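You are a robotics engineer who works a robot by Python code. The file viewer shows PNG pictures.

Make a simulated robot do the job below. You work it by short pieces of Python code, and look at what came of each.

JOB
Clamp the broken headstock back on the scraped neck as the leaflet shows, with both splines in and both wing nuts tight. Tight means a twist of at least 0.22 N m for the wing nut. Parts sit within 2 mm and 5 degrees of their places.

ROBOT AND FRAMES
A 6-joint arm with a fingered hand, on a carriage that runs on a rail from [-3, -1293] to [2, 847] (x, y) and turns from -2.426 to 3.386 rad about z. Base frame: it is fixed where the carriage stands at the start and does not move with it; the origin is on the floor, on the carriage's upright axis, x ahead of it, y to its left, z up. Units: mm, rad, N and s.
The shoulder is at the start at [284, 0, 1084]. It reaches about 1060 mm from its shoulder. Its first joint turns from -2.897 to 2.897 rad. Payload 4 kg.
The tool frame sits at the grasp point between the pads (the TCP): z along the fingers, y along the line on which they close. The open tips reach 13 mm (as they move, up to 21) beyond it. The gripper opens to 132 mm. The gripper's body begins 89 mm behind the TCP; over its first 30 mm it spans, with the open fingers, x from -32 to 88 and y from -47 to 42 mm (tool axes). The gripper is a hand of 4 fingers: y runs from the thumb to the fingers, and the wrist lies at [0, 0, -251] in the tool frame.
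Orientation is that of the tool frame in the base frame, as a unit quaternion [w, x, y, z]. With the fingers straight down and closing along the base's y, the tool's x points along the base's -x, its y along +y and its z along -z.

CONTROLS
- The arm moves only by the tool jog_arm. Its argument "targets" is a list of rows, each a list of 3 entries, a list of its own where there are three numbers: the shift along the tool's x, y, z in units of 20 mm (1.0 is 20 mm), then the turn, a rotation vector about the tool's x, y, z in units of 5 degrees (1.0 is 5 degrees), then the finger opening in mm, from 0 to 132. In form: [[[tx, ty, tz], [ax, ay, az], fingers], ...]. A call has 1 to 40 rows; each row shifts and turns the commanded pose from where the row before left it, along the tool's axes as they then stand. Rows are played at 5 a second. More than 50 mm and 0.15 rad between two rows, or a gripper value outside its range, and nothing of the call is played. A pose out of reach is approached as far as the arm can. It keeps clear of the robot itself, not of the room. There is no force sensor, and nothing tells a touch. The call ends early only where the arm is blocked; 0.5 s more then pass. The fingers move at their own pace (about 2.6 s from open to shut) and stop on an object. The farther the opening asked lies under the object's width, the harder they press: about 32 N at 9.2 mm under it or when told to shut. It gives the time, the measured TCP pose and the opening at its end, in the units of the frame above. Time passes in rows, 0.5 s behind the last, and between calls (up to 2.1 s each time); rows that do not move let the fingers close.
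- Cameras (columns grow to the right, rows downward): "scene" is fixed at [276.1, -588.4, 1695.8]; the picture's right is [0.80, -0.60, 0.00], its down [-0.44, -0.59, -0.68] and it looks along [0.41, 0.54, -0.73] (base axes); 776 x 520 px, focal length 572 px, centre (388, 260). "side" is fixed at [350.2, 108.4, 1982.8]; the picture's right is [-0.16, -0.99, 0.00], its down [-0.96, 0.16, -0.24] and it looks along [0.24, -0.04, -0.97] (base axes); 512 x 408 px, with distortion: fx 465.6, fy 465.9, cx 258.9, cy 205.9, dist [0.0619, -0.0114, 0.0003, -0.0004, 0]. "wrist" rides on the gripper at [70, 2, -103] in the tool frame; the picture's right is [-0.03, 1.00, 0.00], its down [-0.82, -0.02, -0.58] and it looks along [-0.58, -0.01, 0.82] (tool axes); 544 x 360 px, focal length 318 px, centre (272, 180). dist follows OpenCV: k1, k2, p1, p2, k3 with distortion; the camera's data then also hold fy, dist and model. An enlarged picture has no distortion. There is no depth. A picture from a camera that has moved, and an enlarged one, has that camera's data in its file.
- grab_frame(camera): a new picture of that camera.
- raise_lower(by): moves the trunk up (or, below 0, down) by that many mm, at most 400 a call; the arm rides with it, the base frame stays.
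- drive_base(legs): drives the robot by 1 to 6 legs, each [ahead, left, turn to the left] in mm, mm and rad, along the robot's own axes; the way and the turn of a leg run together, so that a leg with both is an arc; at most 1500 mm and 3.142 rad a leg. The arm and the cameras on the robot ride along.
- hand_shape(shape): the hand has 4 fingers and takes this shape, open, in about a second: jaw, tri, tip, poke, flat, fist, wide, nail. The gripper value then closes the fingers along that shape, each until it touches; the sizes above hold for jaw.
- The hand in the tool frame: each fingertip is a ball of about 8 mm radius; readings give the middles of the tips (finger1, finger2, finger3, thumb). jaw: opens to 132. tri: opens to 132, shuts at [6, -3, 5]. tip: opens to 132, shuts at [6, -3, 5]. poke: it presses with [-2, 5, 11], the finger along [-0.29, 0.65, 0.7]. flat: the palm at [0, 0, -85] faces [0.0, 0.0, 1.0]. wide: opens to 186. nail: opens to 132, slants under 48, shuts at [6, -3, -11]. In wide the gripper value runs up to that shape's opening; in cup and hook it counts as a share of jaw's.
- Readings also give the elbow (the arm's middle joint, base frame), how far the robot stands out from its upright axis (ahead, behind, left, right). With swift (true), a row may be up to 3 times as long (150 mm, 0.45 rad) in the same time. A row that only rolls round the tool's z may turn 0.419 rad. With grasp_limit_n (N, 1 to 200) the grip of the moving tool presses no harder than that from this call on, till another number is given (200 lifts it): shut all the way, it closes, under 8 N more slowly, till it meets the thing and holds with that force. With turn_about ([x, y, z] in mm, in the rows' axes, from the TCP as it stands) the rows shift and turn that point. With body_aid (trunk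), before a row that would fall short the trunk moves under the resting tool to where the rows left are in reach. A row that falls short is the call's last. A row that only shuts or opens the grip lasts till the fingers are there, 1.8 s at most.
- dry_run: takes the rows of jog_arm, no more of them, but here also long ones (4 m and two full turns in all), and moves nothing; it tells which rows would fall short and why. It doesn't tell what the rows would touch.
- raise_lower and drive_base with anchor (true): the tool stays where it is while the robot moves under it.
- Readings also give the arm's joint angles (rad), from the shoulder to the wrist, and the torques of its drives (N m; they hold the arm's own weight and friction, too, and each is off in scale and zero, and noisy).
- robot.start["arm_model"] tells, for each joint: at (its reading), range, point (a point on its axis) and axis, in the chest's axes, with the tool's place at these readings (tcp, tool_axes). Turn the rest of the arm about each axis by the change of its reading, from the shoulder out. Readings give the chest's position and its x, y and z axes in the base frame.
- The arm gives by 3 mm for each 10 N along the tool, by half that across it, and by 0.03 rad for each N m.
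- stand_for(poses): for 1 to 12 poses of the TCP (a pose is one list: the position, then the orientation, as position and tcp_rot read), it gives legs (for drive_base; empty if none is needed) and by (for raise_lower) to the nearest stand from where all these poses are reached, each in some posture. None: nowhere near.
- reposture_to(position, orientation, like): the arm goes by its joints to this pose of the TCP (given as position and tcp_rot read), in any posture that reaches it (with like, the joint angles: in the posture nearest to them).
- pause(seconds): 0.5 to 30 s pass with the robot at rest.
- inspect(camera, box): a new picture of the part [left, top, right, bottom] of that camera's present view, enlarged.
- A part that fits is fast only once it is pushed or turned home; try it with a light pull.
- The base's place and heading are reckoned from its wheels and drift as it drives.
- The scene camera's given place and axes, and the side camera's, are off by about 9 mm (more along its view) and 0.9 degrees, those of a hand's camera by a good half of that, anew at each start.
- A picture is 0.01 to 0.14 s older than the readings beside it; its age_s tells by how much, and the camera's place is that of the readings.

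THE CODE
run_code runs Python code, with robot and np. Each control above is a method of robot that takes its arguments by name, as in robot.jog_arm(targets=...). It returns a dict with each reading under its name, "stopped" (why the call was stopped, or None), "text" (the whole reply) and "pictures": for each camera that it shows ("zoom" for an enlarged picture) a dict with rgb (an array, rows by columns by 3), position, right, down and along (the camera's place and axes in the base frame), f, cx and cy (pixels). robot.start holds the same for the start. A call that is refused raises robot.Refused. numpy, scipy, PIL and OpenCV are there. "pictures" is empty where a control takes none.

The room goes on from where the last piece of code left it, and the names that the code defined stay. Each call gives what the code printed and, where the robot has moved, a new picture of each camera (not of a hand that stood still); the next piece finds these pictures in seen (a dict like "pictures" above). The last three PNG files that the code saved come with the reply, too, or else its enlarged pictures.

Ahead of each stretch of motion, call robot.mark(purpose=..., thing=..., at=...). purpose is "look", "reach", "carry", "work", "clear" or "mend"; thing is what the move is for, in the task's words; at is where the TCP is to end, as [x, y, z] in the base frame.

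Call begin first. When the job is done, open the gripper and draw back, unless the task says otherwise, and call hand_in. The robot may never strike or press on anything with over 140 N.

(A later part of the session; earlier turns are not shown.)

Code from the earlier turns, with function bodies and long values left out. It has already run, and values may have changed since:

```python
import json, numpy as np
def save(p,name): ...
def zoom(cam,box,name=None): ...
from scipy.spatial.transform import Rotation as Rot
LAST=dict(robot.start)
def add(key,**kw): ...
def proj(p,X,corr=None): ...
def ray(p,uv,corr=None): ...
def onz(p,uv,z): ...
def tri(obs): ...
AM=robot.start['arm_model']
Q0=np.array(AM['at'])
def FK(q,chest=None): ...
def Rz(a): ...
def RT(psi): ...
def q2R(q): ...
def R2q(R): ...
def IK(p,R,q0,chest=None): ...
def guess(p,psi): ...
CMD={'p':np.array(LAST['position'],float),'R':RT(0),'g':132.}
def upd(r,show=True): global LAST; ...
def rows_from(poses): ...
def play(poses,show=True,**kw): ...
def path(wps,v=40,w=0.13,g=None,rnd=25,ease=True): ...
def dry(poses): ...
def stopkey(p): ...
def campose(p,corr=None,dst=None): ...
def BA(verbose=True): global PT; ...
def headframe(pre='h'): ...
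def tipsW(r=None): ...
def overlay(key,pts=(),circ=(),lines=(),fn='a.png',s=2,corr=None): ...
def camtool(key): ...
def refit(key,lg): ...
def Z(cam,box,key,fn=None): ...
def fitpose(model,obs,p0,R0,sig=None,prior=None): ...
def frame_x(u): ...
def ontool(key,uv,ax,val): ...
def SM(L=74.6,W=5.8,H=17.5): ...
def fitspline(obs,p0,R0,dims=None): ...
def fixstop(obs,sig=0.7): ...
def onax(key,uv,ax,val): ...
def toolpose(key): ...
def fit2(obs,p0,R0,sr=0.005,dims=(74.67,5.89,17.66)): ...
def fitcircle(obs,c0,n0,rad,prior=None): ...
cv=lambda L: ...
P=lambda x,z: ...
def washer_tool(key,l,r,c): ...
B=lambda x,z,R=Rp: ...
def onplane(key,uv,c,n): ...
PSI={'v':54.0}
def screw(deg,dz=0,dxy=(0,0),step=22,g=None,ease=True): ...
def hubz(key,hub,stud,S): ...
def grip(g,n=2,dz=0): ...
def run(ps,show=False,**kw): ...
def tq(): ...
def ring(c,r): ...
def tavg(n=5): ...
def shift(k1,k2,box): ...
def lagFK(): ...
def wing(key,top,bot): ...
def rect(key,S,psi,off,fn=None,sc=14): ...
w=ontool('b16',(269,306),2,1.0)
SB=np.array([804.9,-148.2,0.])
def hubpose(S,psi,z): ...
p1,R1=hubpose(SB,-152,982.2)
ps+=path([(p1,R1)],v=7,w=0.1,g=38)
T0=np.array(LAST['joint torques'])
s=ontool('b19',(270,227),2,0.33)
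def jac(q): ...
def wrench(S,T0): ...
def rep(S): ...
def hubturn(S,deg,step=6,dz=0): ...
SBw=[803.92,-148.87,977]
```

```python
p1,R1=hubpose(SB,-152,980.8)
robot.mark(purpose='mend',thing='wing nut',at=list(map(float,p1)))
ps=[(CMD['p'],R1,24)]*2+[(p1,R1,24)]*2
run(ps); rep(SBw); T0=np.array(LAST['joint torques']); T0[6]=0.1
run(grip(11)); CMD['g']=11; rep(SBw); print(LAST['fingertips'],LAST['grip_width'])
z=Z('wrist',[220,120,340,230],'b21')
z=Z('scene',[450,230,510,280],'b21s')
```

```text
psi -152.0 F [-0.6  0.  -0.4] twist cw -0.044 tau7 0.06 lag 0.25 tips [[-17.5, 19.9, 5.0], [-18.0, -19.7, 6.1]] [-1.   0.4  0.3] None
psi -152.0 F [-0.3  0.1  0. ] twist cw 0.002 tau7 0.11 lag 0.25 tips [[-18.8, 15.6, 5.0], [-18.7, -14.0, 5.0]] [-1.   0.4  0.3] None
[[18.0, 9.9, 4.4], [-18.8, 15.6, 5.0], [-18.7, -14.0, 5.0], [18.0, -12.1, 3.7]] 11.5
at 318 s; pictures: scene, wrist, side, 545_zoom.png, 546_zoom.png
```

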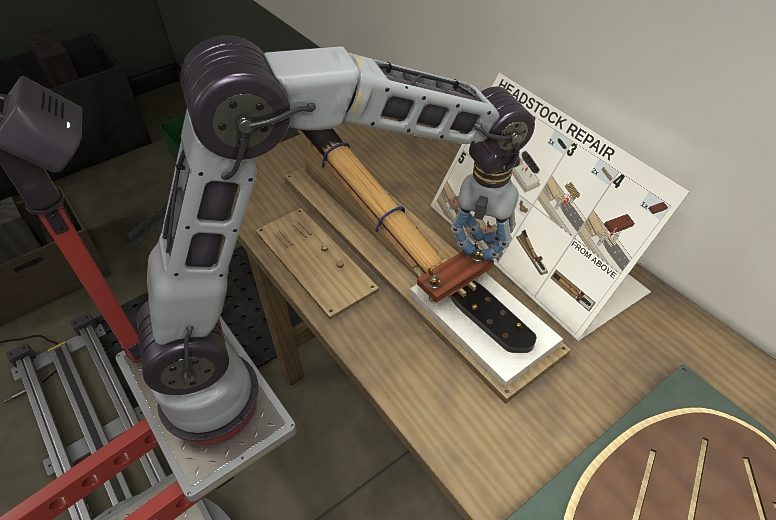

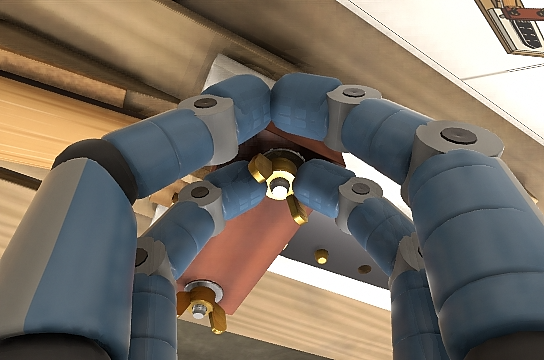

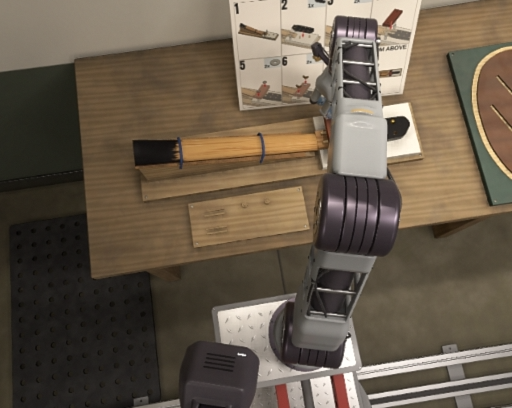

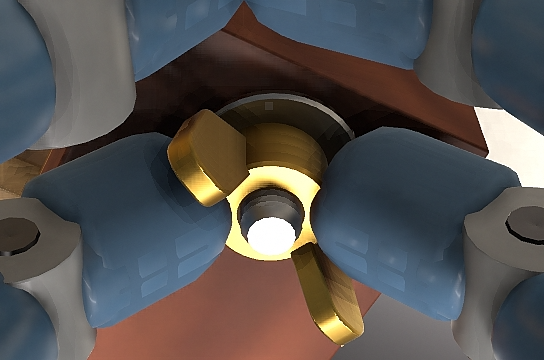

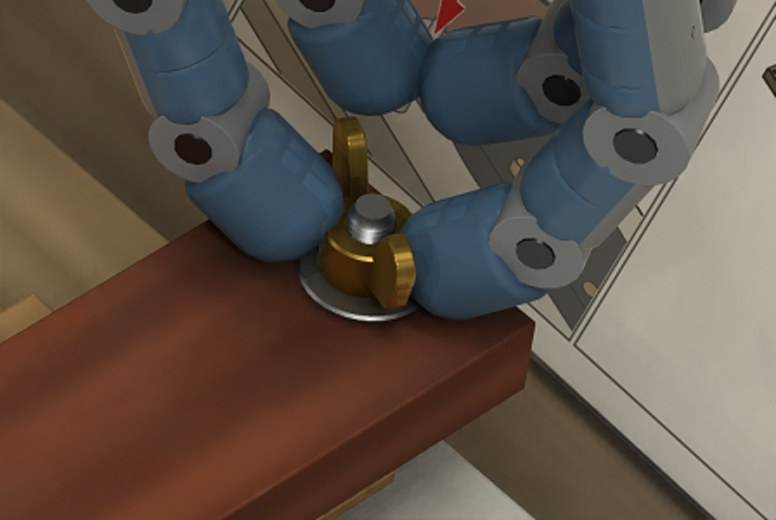

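```python
robot.mark(purpose='work',thing='wing nut',at=list(map(float,hubpose(SB,-195,980.8)[0])))
run(hubturn(SB,18)); t=rep(SBw)
for k in range(2):
    if t>0.33: break
    run(hubturn(SB,9,step=4.5)); t=rep(SBw)
z=Z('wrist',[220,120,340,230],'b22')
z=Z('scene',[450,230,510,280],'b22s')
```

```text
psi -170.0 F [-0.3 -0.3 -0.7] twist cw -0.051 tau7 0.03 lag 0.08 tips [[-17.6, 15.7, 6.0], [-18.1, -13.7, 6.0]] [-0.  -0.5  0.7] None
psi -179.0 F [0.1 0.3 1.1] twist cw 0.182 tau7 0.29 lag 0.49 tips [[-17.6, 15.7, 6.0], [-17.7, -14.9, 5.0]] [-0.3  0.1  0.7] None
psi -188.0 F [-1.5  0.3  0.6] twist cw 0.519 tau7 0.62 lag 1.04 tips [[-17.7, 15.3, 6.0], [-18.1, -14.6, 6.2]] [-0.1  0.4  0.4] None
at 321 s; pictures: scene, wrist, side, 551_zoom.png, 552_zoom.png
```

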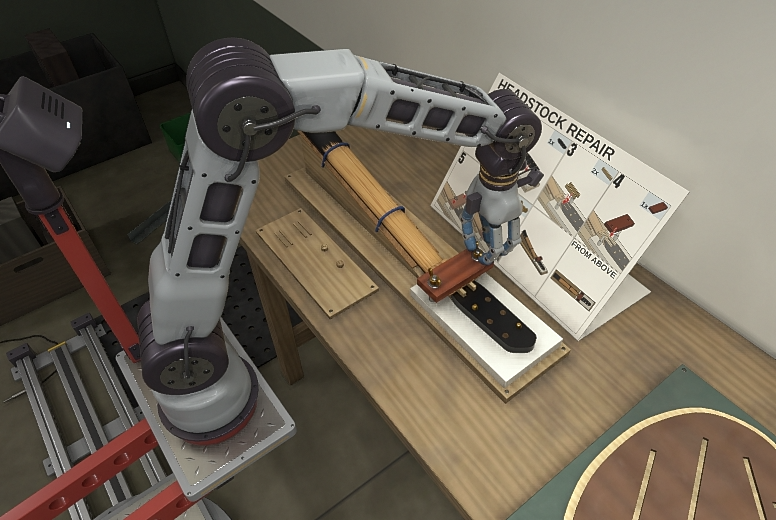

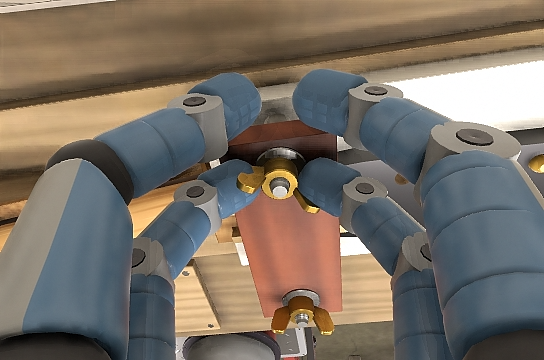

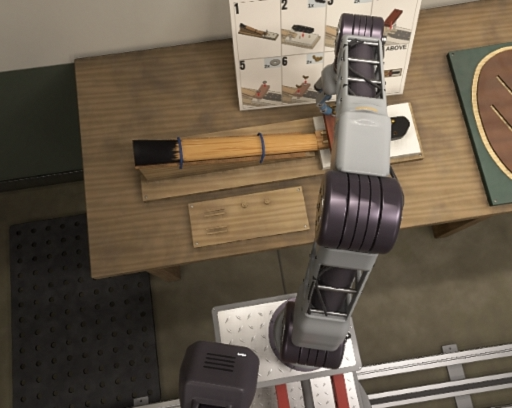

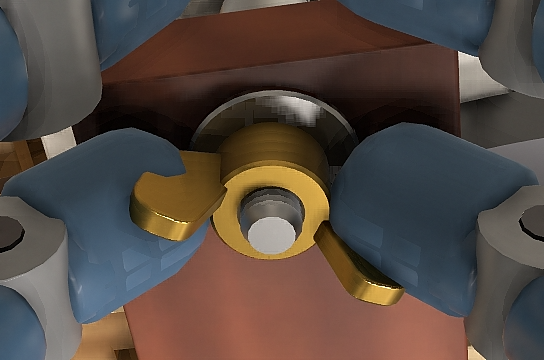

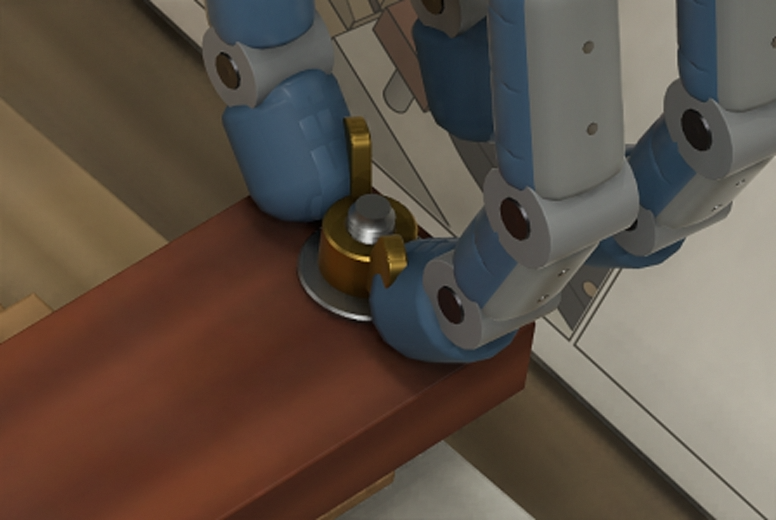

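```python
z=Z('wrist',[255,280,351,344],'b23')
SA=np.array([704.7,-148.45,0.]); SAw=[703.95,-148.7,977]
pA,RA=hubpose(SA,-140,980.8)
robot.mark(purpose='clear',thing='wing nut',at=list(map(float,hubpose(SB,-178,1008)[0])))
ps=grip(38); CMD['g']=38; run(ps)
robot.mark(purpose='reach',thing='wing nut',at=list(map(float,pA)))
w1=hubpose(SB,-178,1012); w2=hubpose(SA,-140,1012)
ps=path([w1,w2,(pA,RA)],v=20,w=0.13,g=38,rnd=9)
for q in ps: print(np.round(q[0],1))
dry(ps)
```

```text
[ 822.8 -149.7  990.5]
[ 821.2 -147.8 1008.3]
[ 805.4 -145.8 1012. ]
[ 785.9 -143.8 1012. ]
[ 766.4 -141.8 1012. ]
[ 746.9 -139.8 1012. ]
[ 727.4 -137.8 1012. ]
[ 718.5 -136.9 1001.4]
[ 718.5 -136.9  987.7]
[ 718.5 -136.9  980.8]
every row is in reach
fingertips at the last pose, as now bent (base frame): [[749.0, -147.0, 976.0], [722.0, -171.0, 976.0], [686.0, -128.0, 976.0], [715.0, -106.0, 976.0]]
at 322 s; pictures: scene, wrist, side, 554_zoom.png
```

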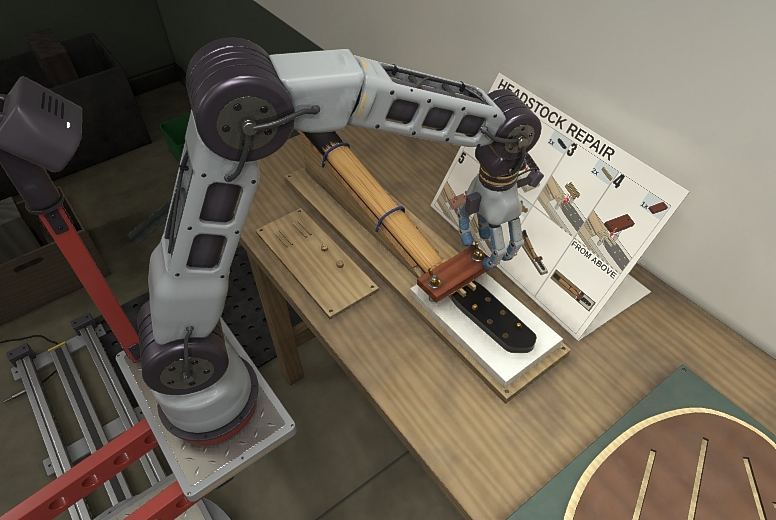

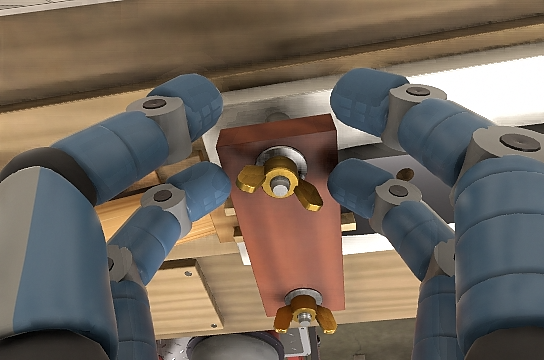

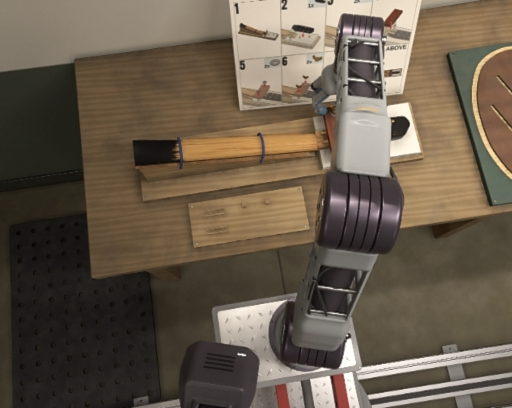

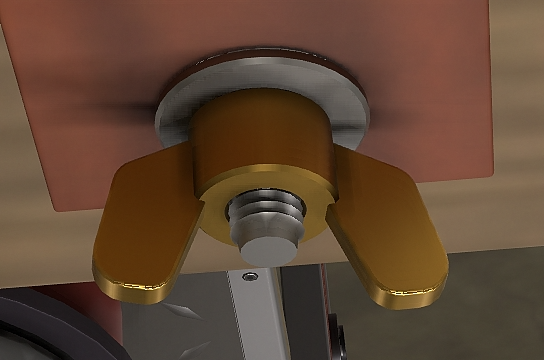

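```python
z=Z('scene',[450,230,510,280],'b24s')
play(ps,show=False); PSI['v']=-140.; tq(); print(FK(LAST['joint angles'])[0],pA,LAST['fingertips'],lagFK())
T0=np.array(LAST['joint torques']); T0[6]=0.1
z=Z('wrist',[220,120,340,230],'a1')
z=Z('scene',[410,258,460,300],'a1s')
```

```text
psi -140.0 tau7 0.09 lag 0.13 tips y [26.6, 27.4, -26.4, -26.8] tau [0.53, -11.9, -0.48, -8.38, 0.09, -0.05, 0.09] None
[ 717.21 -137.24  980.82] [ 718.49 -136.88  980.8 ] [[18.2, 26.6, 5.2], [-18.0, 27.4, 5.1], [-18.5, -26.4, 4.2], [18.3, -26.8, 4.9]] 0.041137245615498676
at 325 s; pictures: scene, wrist, side, 558_zoom.png, 560_zoom.png, 561_zoom.png
```

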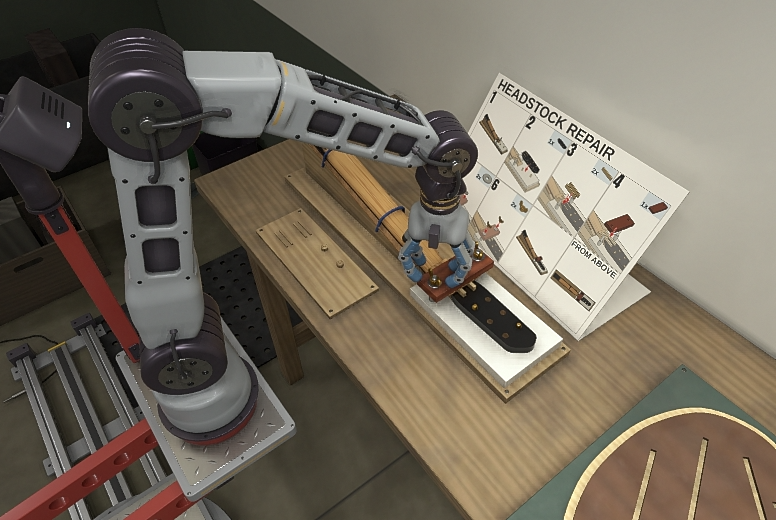

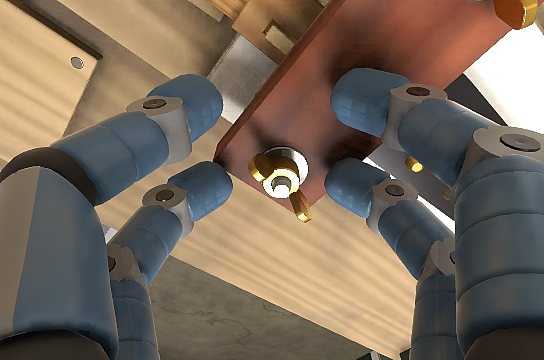

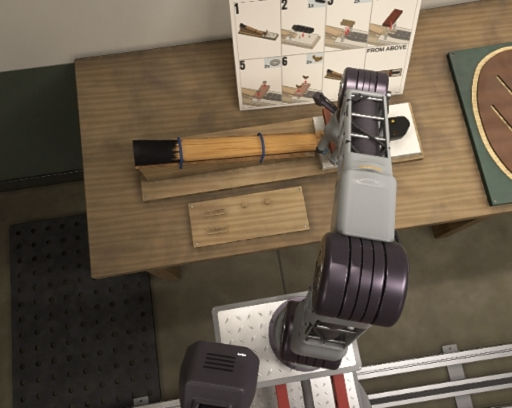

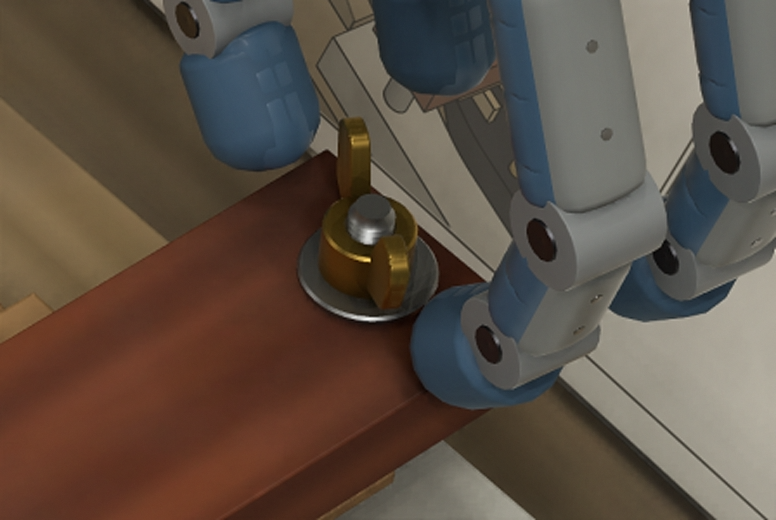

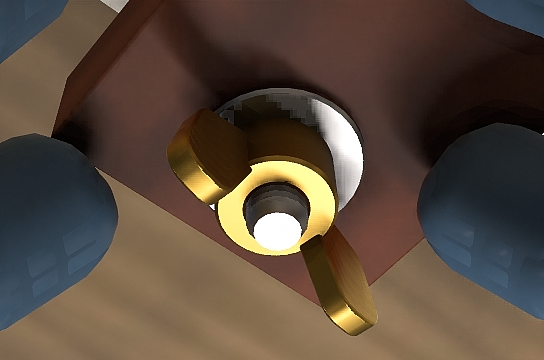

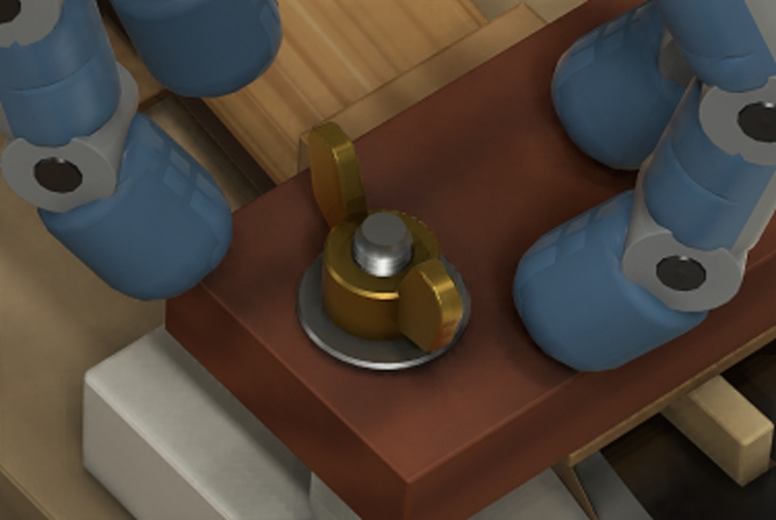

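```python
SA=SA+[0.3,0,0]
robot.mark(purpose='work',thing='wing nut',at=list(map(float,hubpose(SA,-175,980.8)[0])))
pA,RA=hubpose(SA,-140,980.8)
CMD['g']=11
run([(pA,RA,11)]*2+hubturn(SA,14,step=5)); t=rep(SAw)
for k in range(4):
    if t>0.36: break
    run(hubturn(SA,6,step=3)); t=rep(SAw)
z=Z('wrist',[220,120,340,230],'a2')
z=Z('scene',[410,258,460,300],'a2s')
```

```text
psi -154.0 F [ 0.5  0.1 -0.4] twist cw -0.004 tau7 0.1 lag 0.15 tips [[-18.4, 17.0, 7.0], [-18.3, -14.7, 4.6]] [-2.4 -0.7  0.1] None
psi -160.0 F [0.3 0.7 1.1] twist cw -0.016 tau7 0.1 lag 0.08 tips [[-18.6, 14.8, 6.2], [-18.6, -15.0, 6.1]] [-0.4 -0.3  0.8] None
psi -166.0 F [-0.4  1.8  0.4] twist cw 0.132 tau7 0.28 lag 0.69 tips [[-18.6, 14.8, 6.2], [-18.6, -15.0, 6.1]] [-0.4 -0.1  0.9] None
psi -172.0 F [ 0.2  2.3 -0. ] twist cw 0.157 tau7 0.32 lag 0.53 tips [[-18.6, 14.8, 6.2], [-18.6, -15.0, 6.1]] [-0.3 -0.9  0.7] None
psi -178.0 F [-0.4  2.8  1.1] twist cw 0.307 tau7 0.47 lag 0.51 tips [[-18.6, 14.8, 6.2], [-17.8, -15.8, 4.8]] [-0.6 -0.5 -0.2] None
at 331 s; pictures: scene, wrist, side, 568_zoom.png, 569_zoom.png
```

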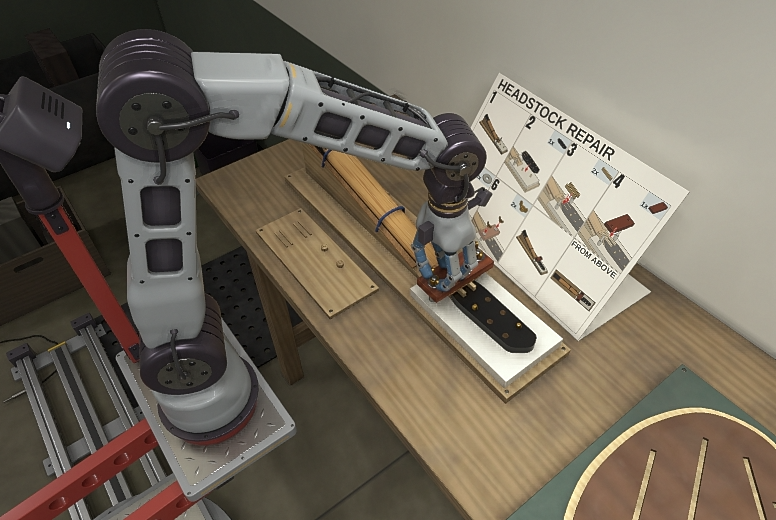

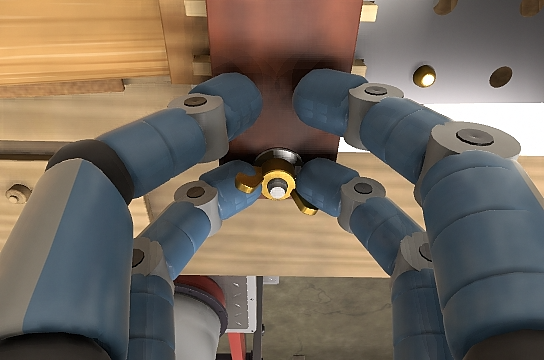

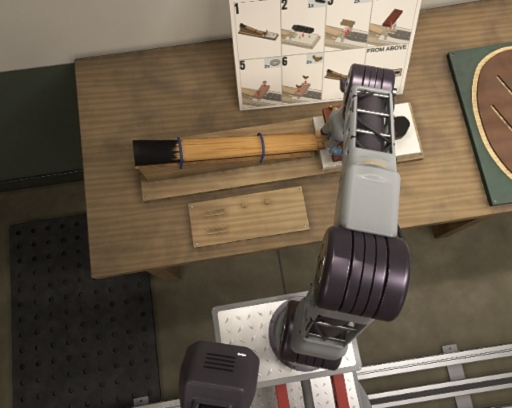

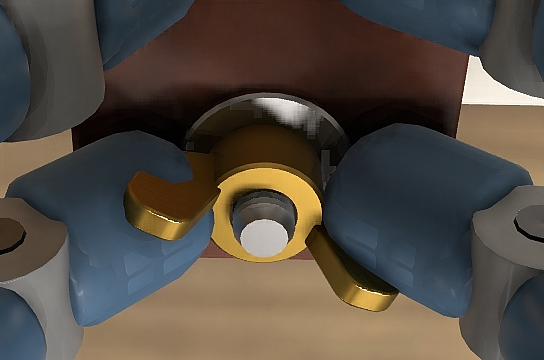

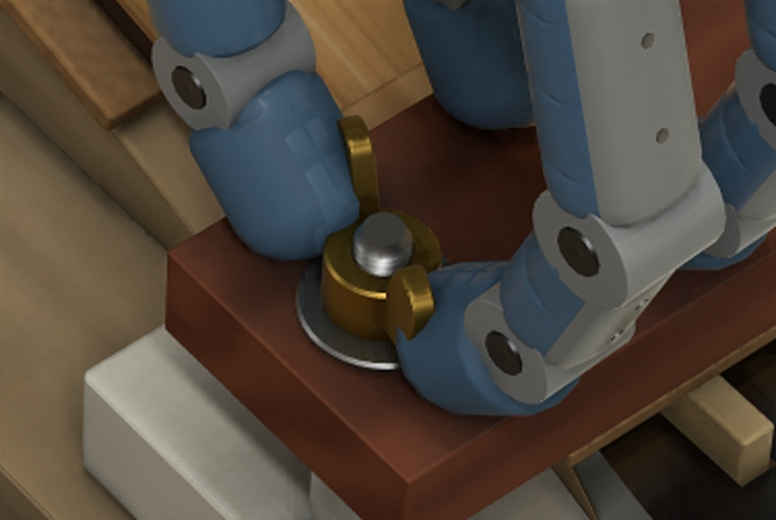

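```python
for k in range(2):
    run(hubturn(SA,6,step=3)); t=rep(SAw)
    if t>0.40: break
z=Z('wrist',[220,120,340,230],'a3')
z=Z('scene',[410,258,460,300],'a3s')
```

```text
psi -184.0 F [-1.5  1.7  3.5] twist cw 0.257 tau7 0.39 lag 0.55 tips [[-18.1, 14.9, 5.2], [-17.4, -15.2, 5.9]] [-0.6 -1.2  0.3] None
psi -190.0 F [0.1 3.7 0.9] twist cw 0.308 tau7 0.49 lag 0.54 tips [[-17.6, 15.3, 5.8], [-17.2, -13.5, 4.6]] [-0.3 -0.4  0.3] None
at 333 s; pictures: scene, wrist, side, 573_zoom.png, 574_zoom.png
```

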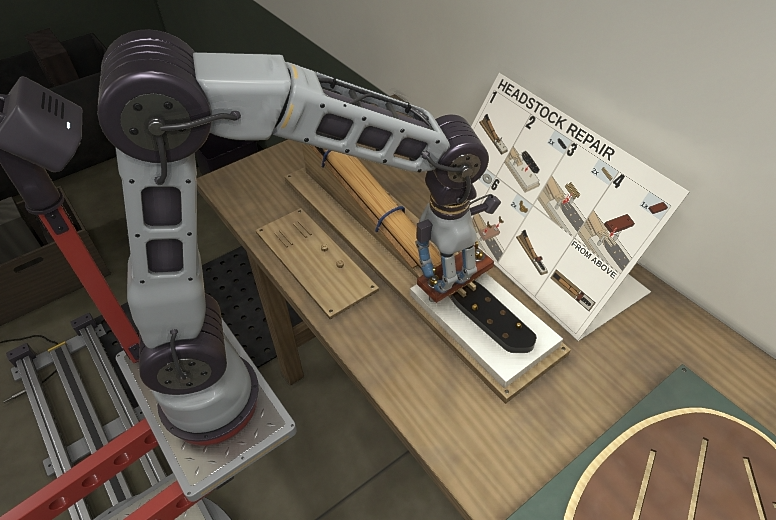

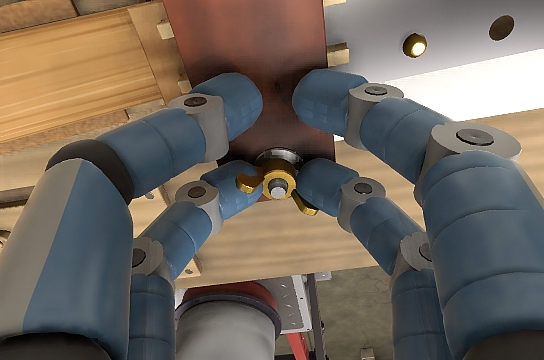

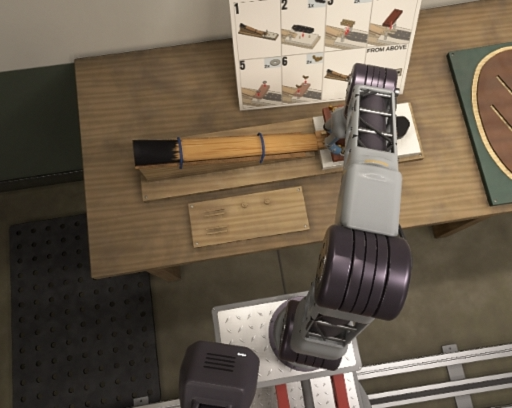

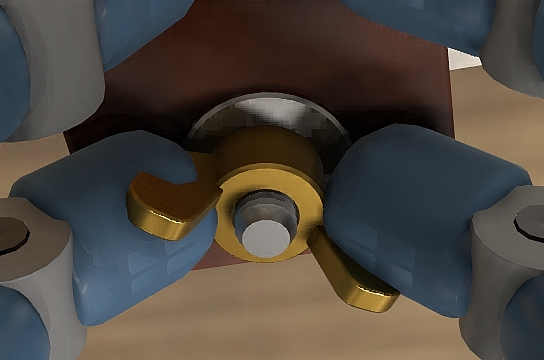

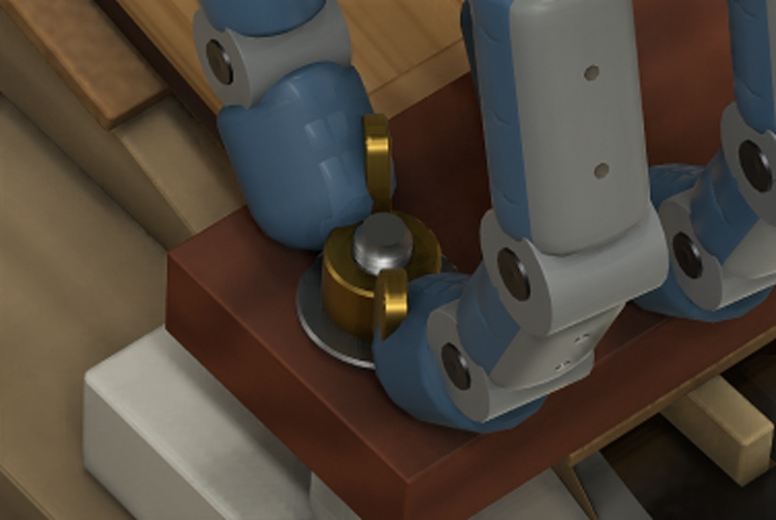

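```python
for k in range(4):
    run(hubturn(SA,6,step=3)); t=rep(SAw)
    if t>0.40 or lagFK()>0.85: break
z=Z('wrist',[220,120,340,230],'a4')
z=Z('scene',[410,258,460,300],'a4s')
```

```text
psi -196.0 F [0.2 3.7 1.3] twist cw 0.247 tau7 0.42 lag 0.75 tips [[-17.6, 15.3, 5.8], [-17.2, -13.5, 4.6]] [-0.2 -0.8  0.3] None
psi -202.0 F [-2.3  5.2  1.9] twist cw 0.333 tau7 0.52 lag 0.76 tips [[-17.8, 13.8, 4.2], [-17.2, -13.5, 4.6]] [-0.8 -0.8  0. ] None
psi -208.0 F [-0.9  5.7  0.5] twist cw 0.296 tau7 0.5 lag 0.69 tips [[-17.8, 14.3, 6.0], [-17.9, -14.1, 5.8]] [-0.2 -0.4  1. ] None
psi -214.0 F [0.9 2.5 1.2] twist cw 0.406 tau7 0.55 lag 1.02 tips [[-17.8, 14.3, 6.0], [-17.9, -14.1, 5.8]] [-0.1 -0.7  1. ] None
at 336 s; pictures: scene, wrist, side, 580_zoom.png, 581_zoom.png
```

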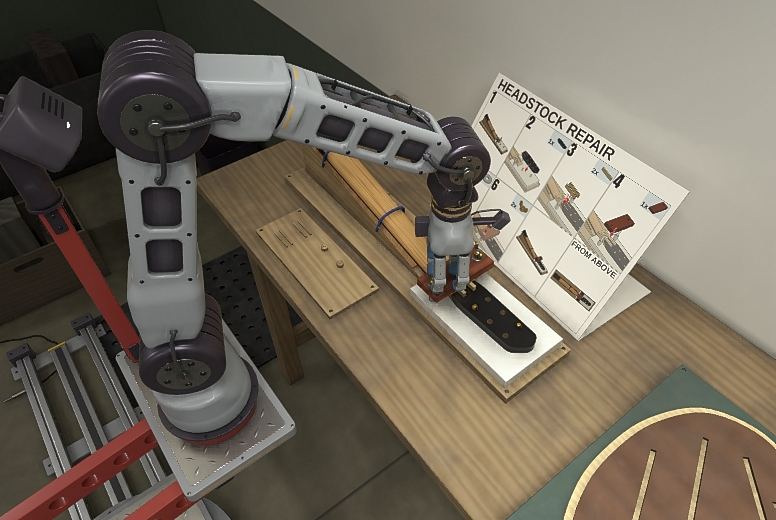

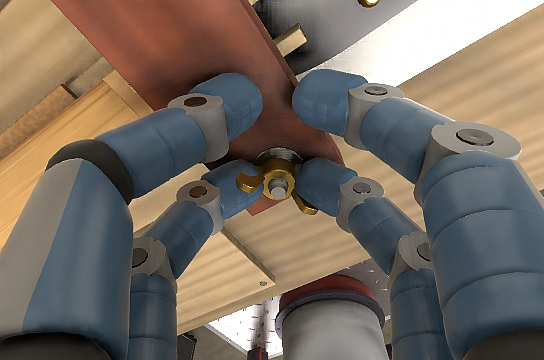

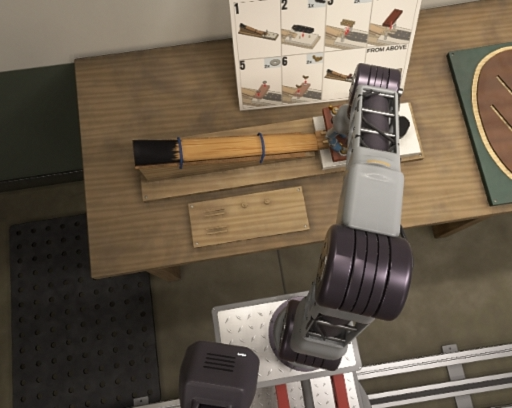

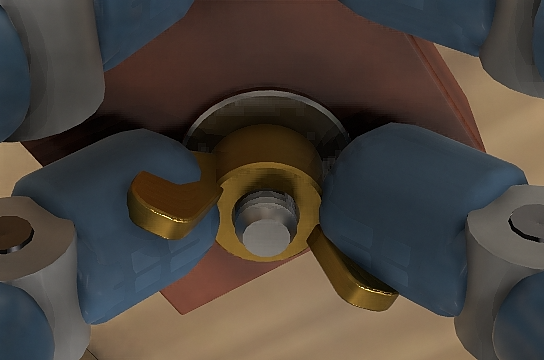

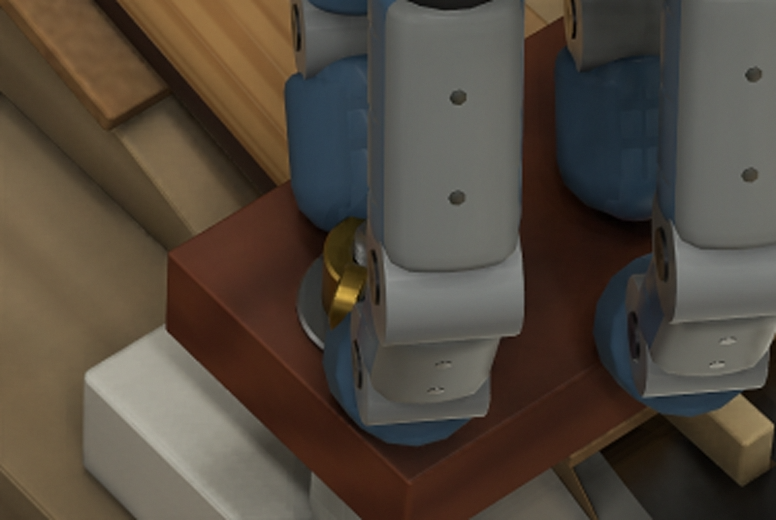

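```python
robot.mark(purpose='clear',thing='wing nut',at=list(map(float,hubpose(SA,-204,1008)[0])))
run(grip(38)); CMD['g']=38
z=Z('wrist',[220,120,340,230],'a5')
pB,RB=hubpose(SB,-166,980.8)
robot.mark(purpose='reach',thing='wing nut',at=list(map(float,pB)))
ps=path([hubpose(SA,-204,1012),hubpose(SB,-166,1012),(pB,RB)],v=20,w=0.13,g=38,rnd=9)
for q in ps: print(np.round(q[0],1))
play(ps,show=False); PSI['v']=-166.; tq(); print(FK(LAST['joint angles'])[0],pB,lagFK())
T0=np.array(LAST['joint torques']); T0[6]=0.1
z=Z('wrist',[220,120,340,230],'b25')
z=Z('scene',[450,230,510,280],'b25s')
```

```text
[ 720.4 -157.7  990.4]
[ 722.7 -155.9 1008. ]
[ 738.  -153.8 1012. ]
[ 757.1 -151.6 1012. ]
[ 776.1 -149.3 1012. ]
[ 795.2 -147.1 1012. ]
[ 814.1 -144.8 1011.9]
[ 822.4 -143.8 1001. ]
[ 822.4 -143.8  987.5]
[ 822.4 -143.8  980.8]
psi -166.0 tau7 0.04 lag 0.01 tips y [27.1, 26.3, -26.9, -27.0] tau [0.79, -17.74, -0.01, -9.04, -0.05, 0.01, 0.04] None
[ 822.22 -143.37  981.63] [ 822.37 -143.85  980.8 ] 0.04515800375193545
at 340 s; pictures: scene, wrist, side, 584_zoom.png, 586_zoom.png, 587_zoom.png
```

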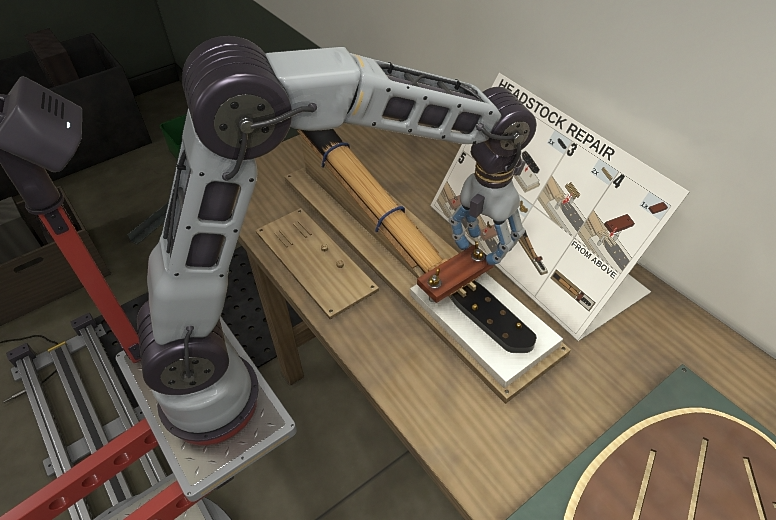

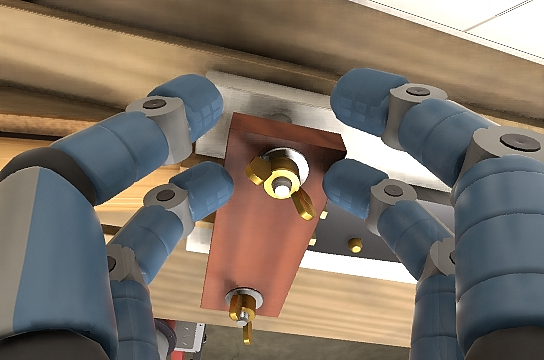

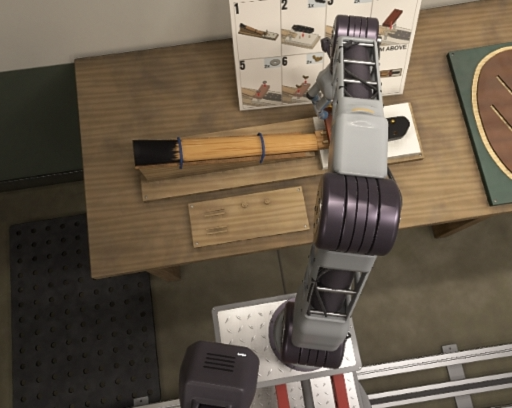

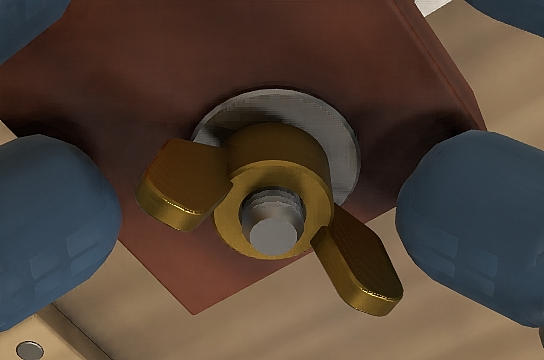

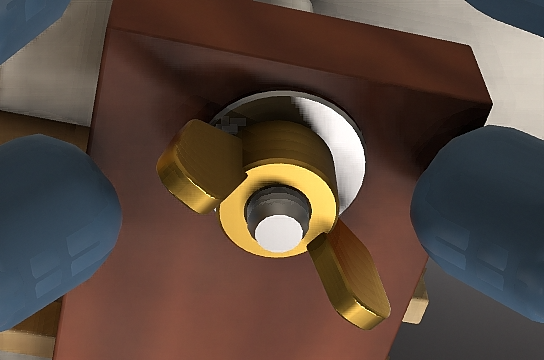

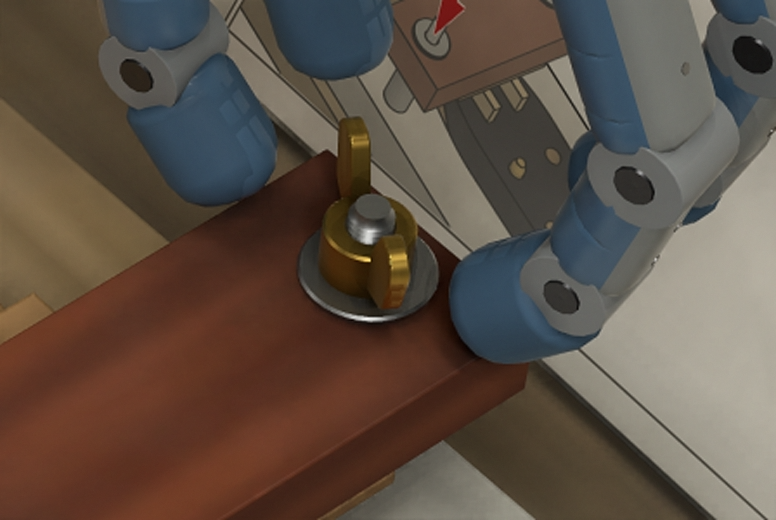

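```python
SB2=SB+[0.1,-0.5,0]; T0[6]=0.09
robot.mark(purpose='work',thing='wing nut',at=list(map(float,hubpose(SB2,-186,980.6)[0])))
pB,RB=hubpose(SB2,-166,980.6); CMD['g']=11
run([(pB,RB,11)]*3+[hubpose(SB2,a,980.6)+(11,) for a in(-170,-174,-178,-181)]); PSI['v']=-181.; t=rep(SBw)
for k in range(3):
    if t>0.36 or lagFK()>0.8: break
    run(hubturn(SB2,4,step=2)); t=rep(SBw)
z=Z('wrist',[220,120,340,230],'b26')
z=Z('scene',[450,230,510,280],'b26s')
```

```text
psi -181.0 F [ 0.6 -0.1 -9.8] twist cw 1.655 tau7 1.74 lag 3.87 tips [[-17.8, 12.0, 2.3], [-18.3, -11.1, 2.4]] [-1.2  0.4  4.6] None
at 342 s; pictures: scene, wrist, side, 590_zoom.png, 591_zoom.png
```

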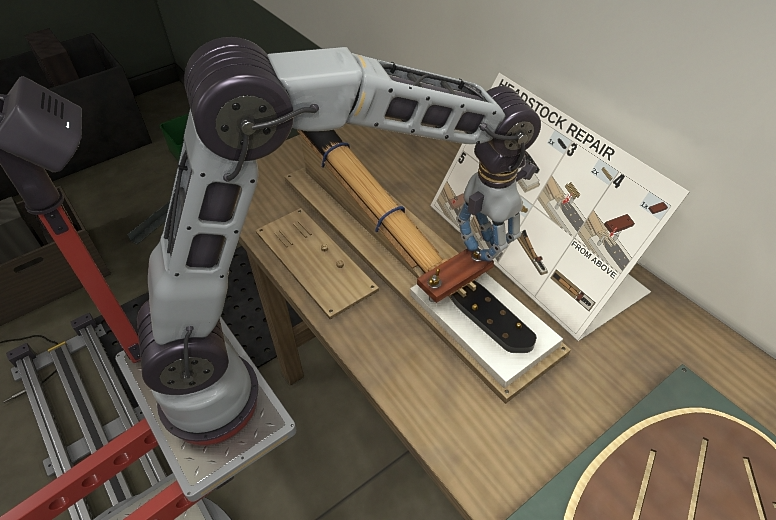

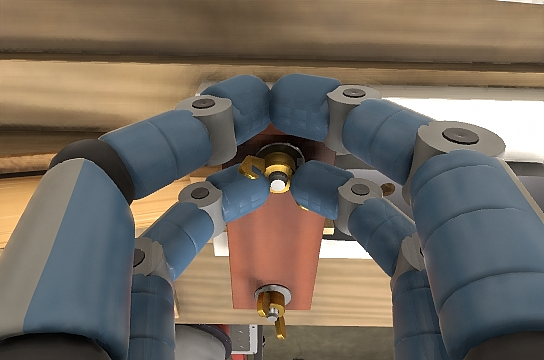

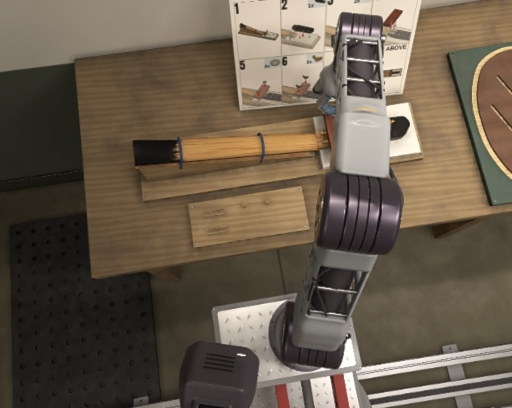

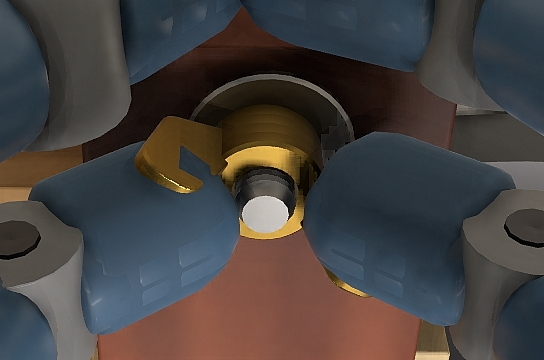

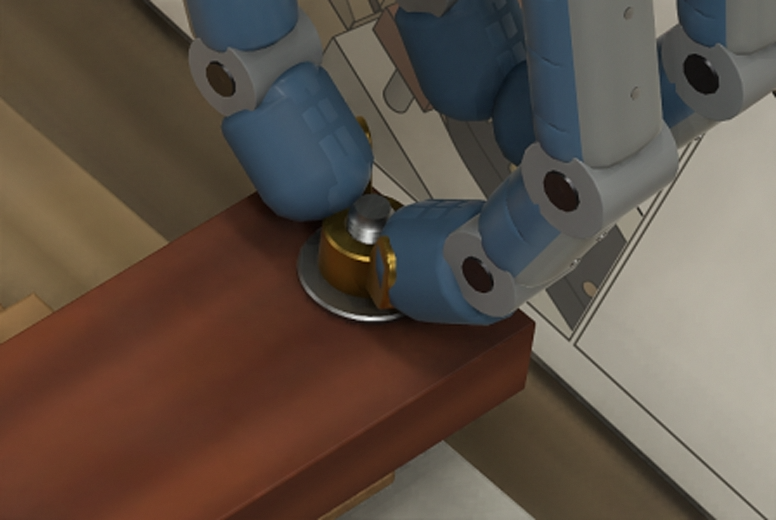

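```python
robot.mark(purpose='clear',thing='wing nut',at=[770,-145,1095])
CMD['g']=38
run([hubpose(SB2,-176,983)+(38,),hubpose(SB2,-173,985)+(38,),hubpose(SB2,-172,986)+(38,),hubpose(SB2,-172,986)+(38,)]); PSI['v']=-172.; rep(SBw); print(LAST['fingertips'])
z=Z('wrist',[220,110,340,220],'b27')
z=Z('scene',[450,230,510,280],'b27s')
```

```text
psi -172.0 F [ 0.4  0.9 -0.1] twist cw 0.057 tau7 0.17 lag 0.17 tips [[-18.1, 27.4, 4.7], [-17.4, -27.0, 4.9]] [-1.3  0.5 -0.1] None
[[17.6, 27.8, 4.4], [-18.1, 27.4, 4.7], [-17.4, -27.0, 4.9], [17.7, -27.1, 5.0]]
at 343 s; pictures: scene, wrist, side, 594_zoom.png, 595_zoom.png
```

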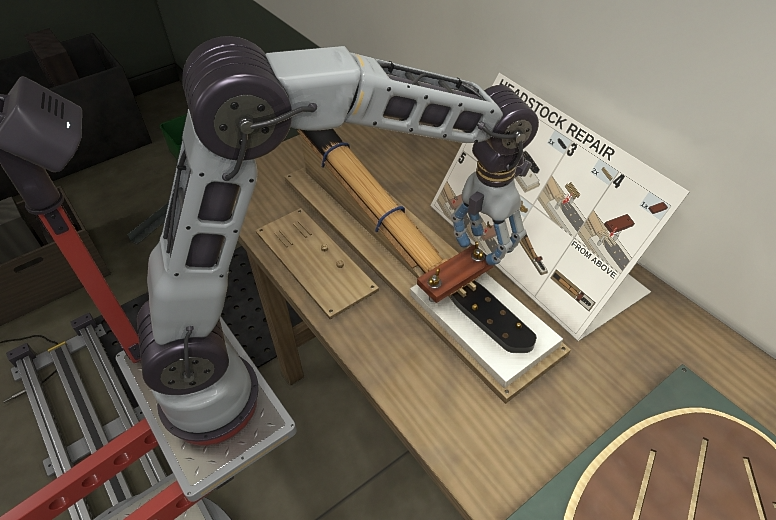

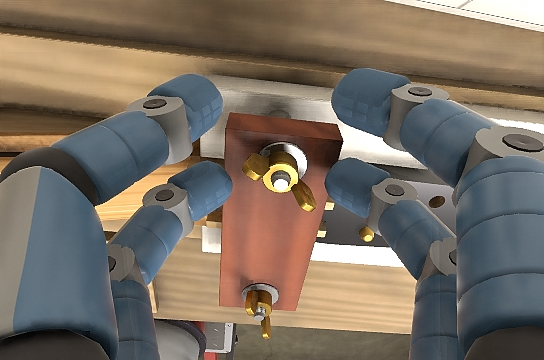

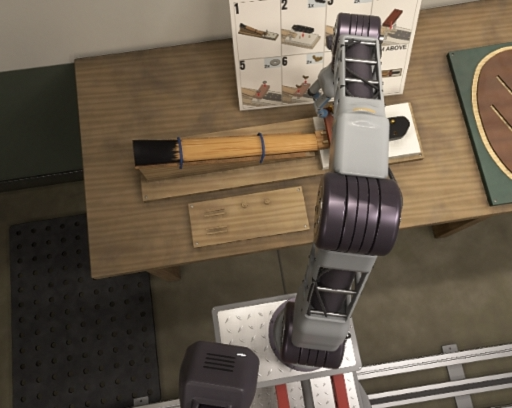

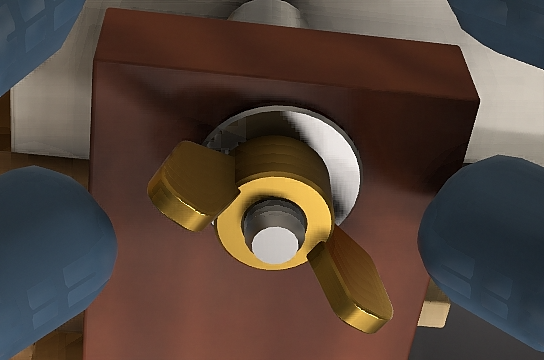

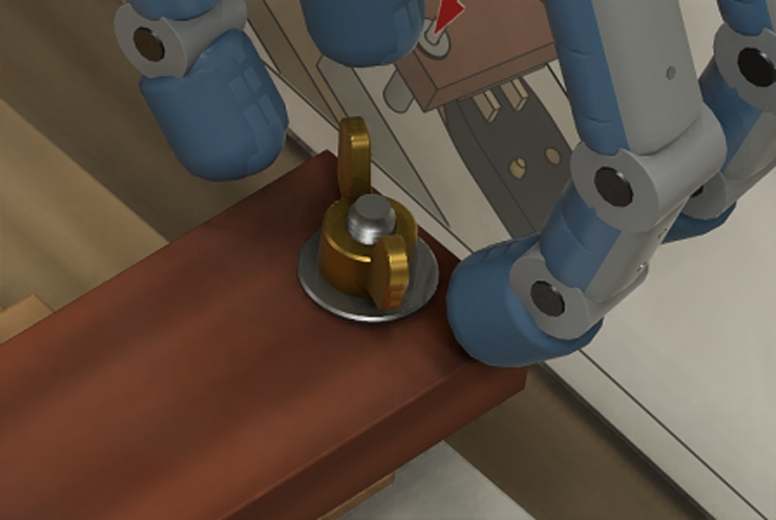

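```python
SA2=np.array([705.0,-148.9,0.])
pA,RA=hubpose(SA2,-191,979.8)
robot.mark(purpose='reach',thing='wing nut',at=list(map(float,pA)))
ps=path([hubpose(SB2,-172,1012),hubpose(SA2,-191,1012),(pA,RA)],v=20,w=0.13,g=38,rnd=9)
ps[-1]=(ps[-1][0],ps[-1][1],24); ps[-2]=(ps[-2][0],ps[-2][1],30)
for q in ps: print(np.round(q[0],1),q[2])
play(ps,show=False); PSI['v']=-191.; tq(); print(FK(LAST['joint angles'])[0],pA,lagFK(),LAST['fingertips'])
T0=np.array(LAST['joint torques']); T0[6]=0.1
z=Z('wrist',[220,120,340,230],'a6')
z=Z('scene',[410,258,460,300],'a6s')
```

```text
[ 822.8 -146.2  995.3] 38
[ 819.2 -146.4 1010.2] 38
[ 802.5 -147.4 1012. ] 38
[ 784.  -148.6 1012. ] 38
[ 765.5 -149.7 1012. ] 38
[ 747.  -150.8 1012. ] 38
[ 729.  -151.9 1011.5] 38
[ 722.7 -152.3  999.3] 38
[ 722.7 -152.3  986.3] 30
[ 722.7 -152.3  979.8] 24
psi -191.0 tau7 0.1 lag -0.02 tips y [11.5, 14.5, -15.3, -14.8] tau [-0.2, -12.63, -0.06, -8.55, -0.09, -0.07, 0.1] None
[ 722.03 -152.94  980.21] [ 722.67 -152.33  979.8 ] -0.038950102624482966 [[17.7, 11.5, 1.3], [-17.6, 14.5, 2.8], [-18.5, -15.3, 2.7], [16.9, -14.8, 2.5]]
at 346 s; pictures: scene, wrist, side, 598_zoom.png, 599_zoom.png
```

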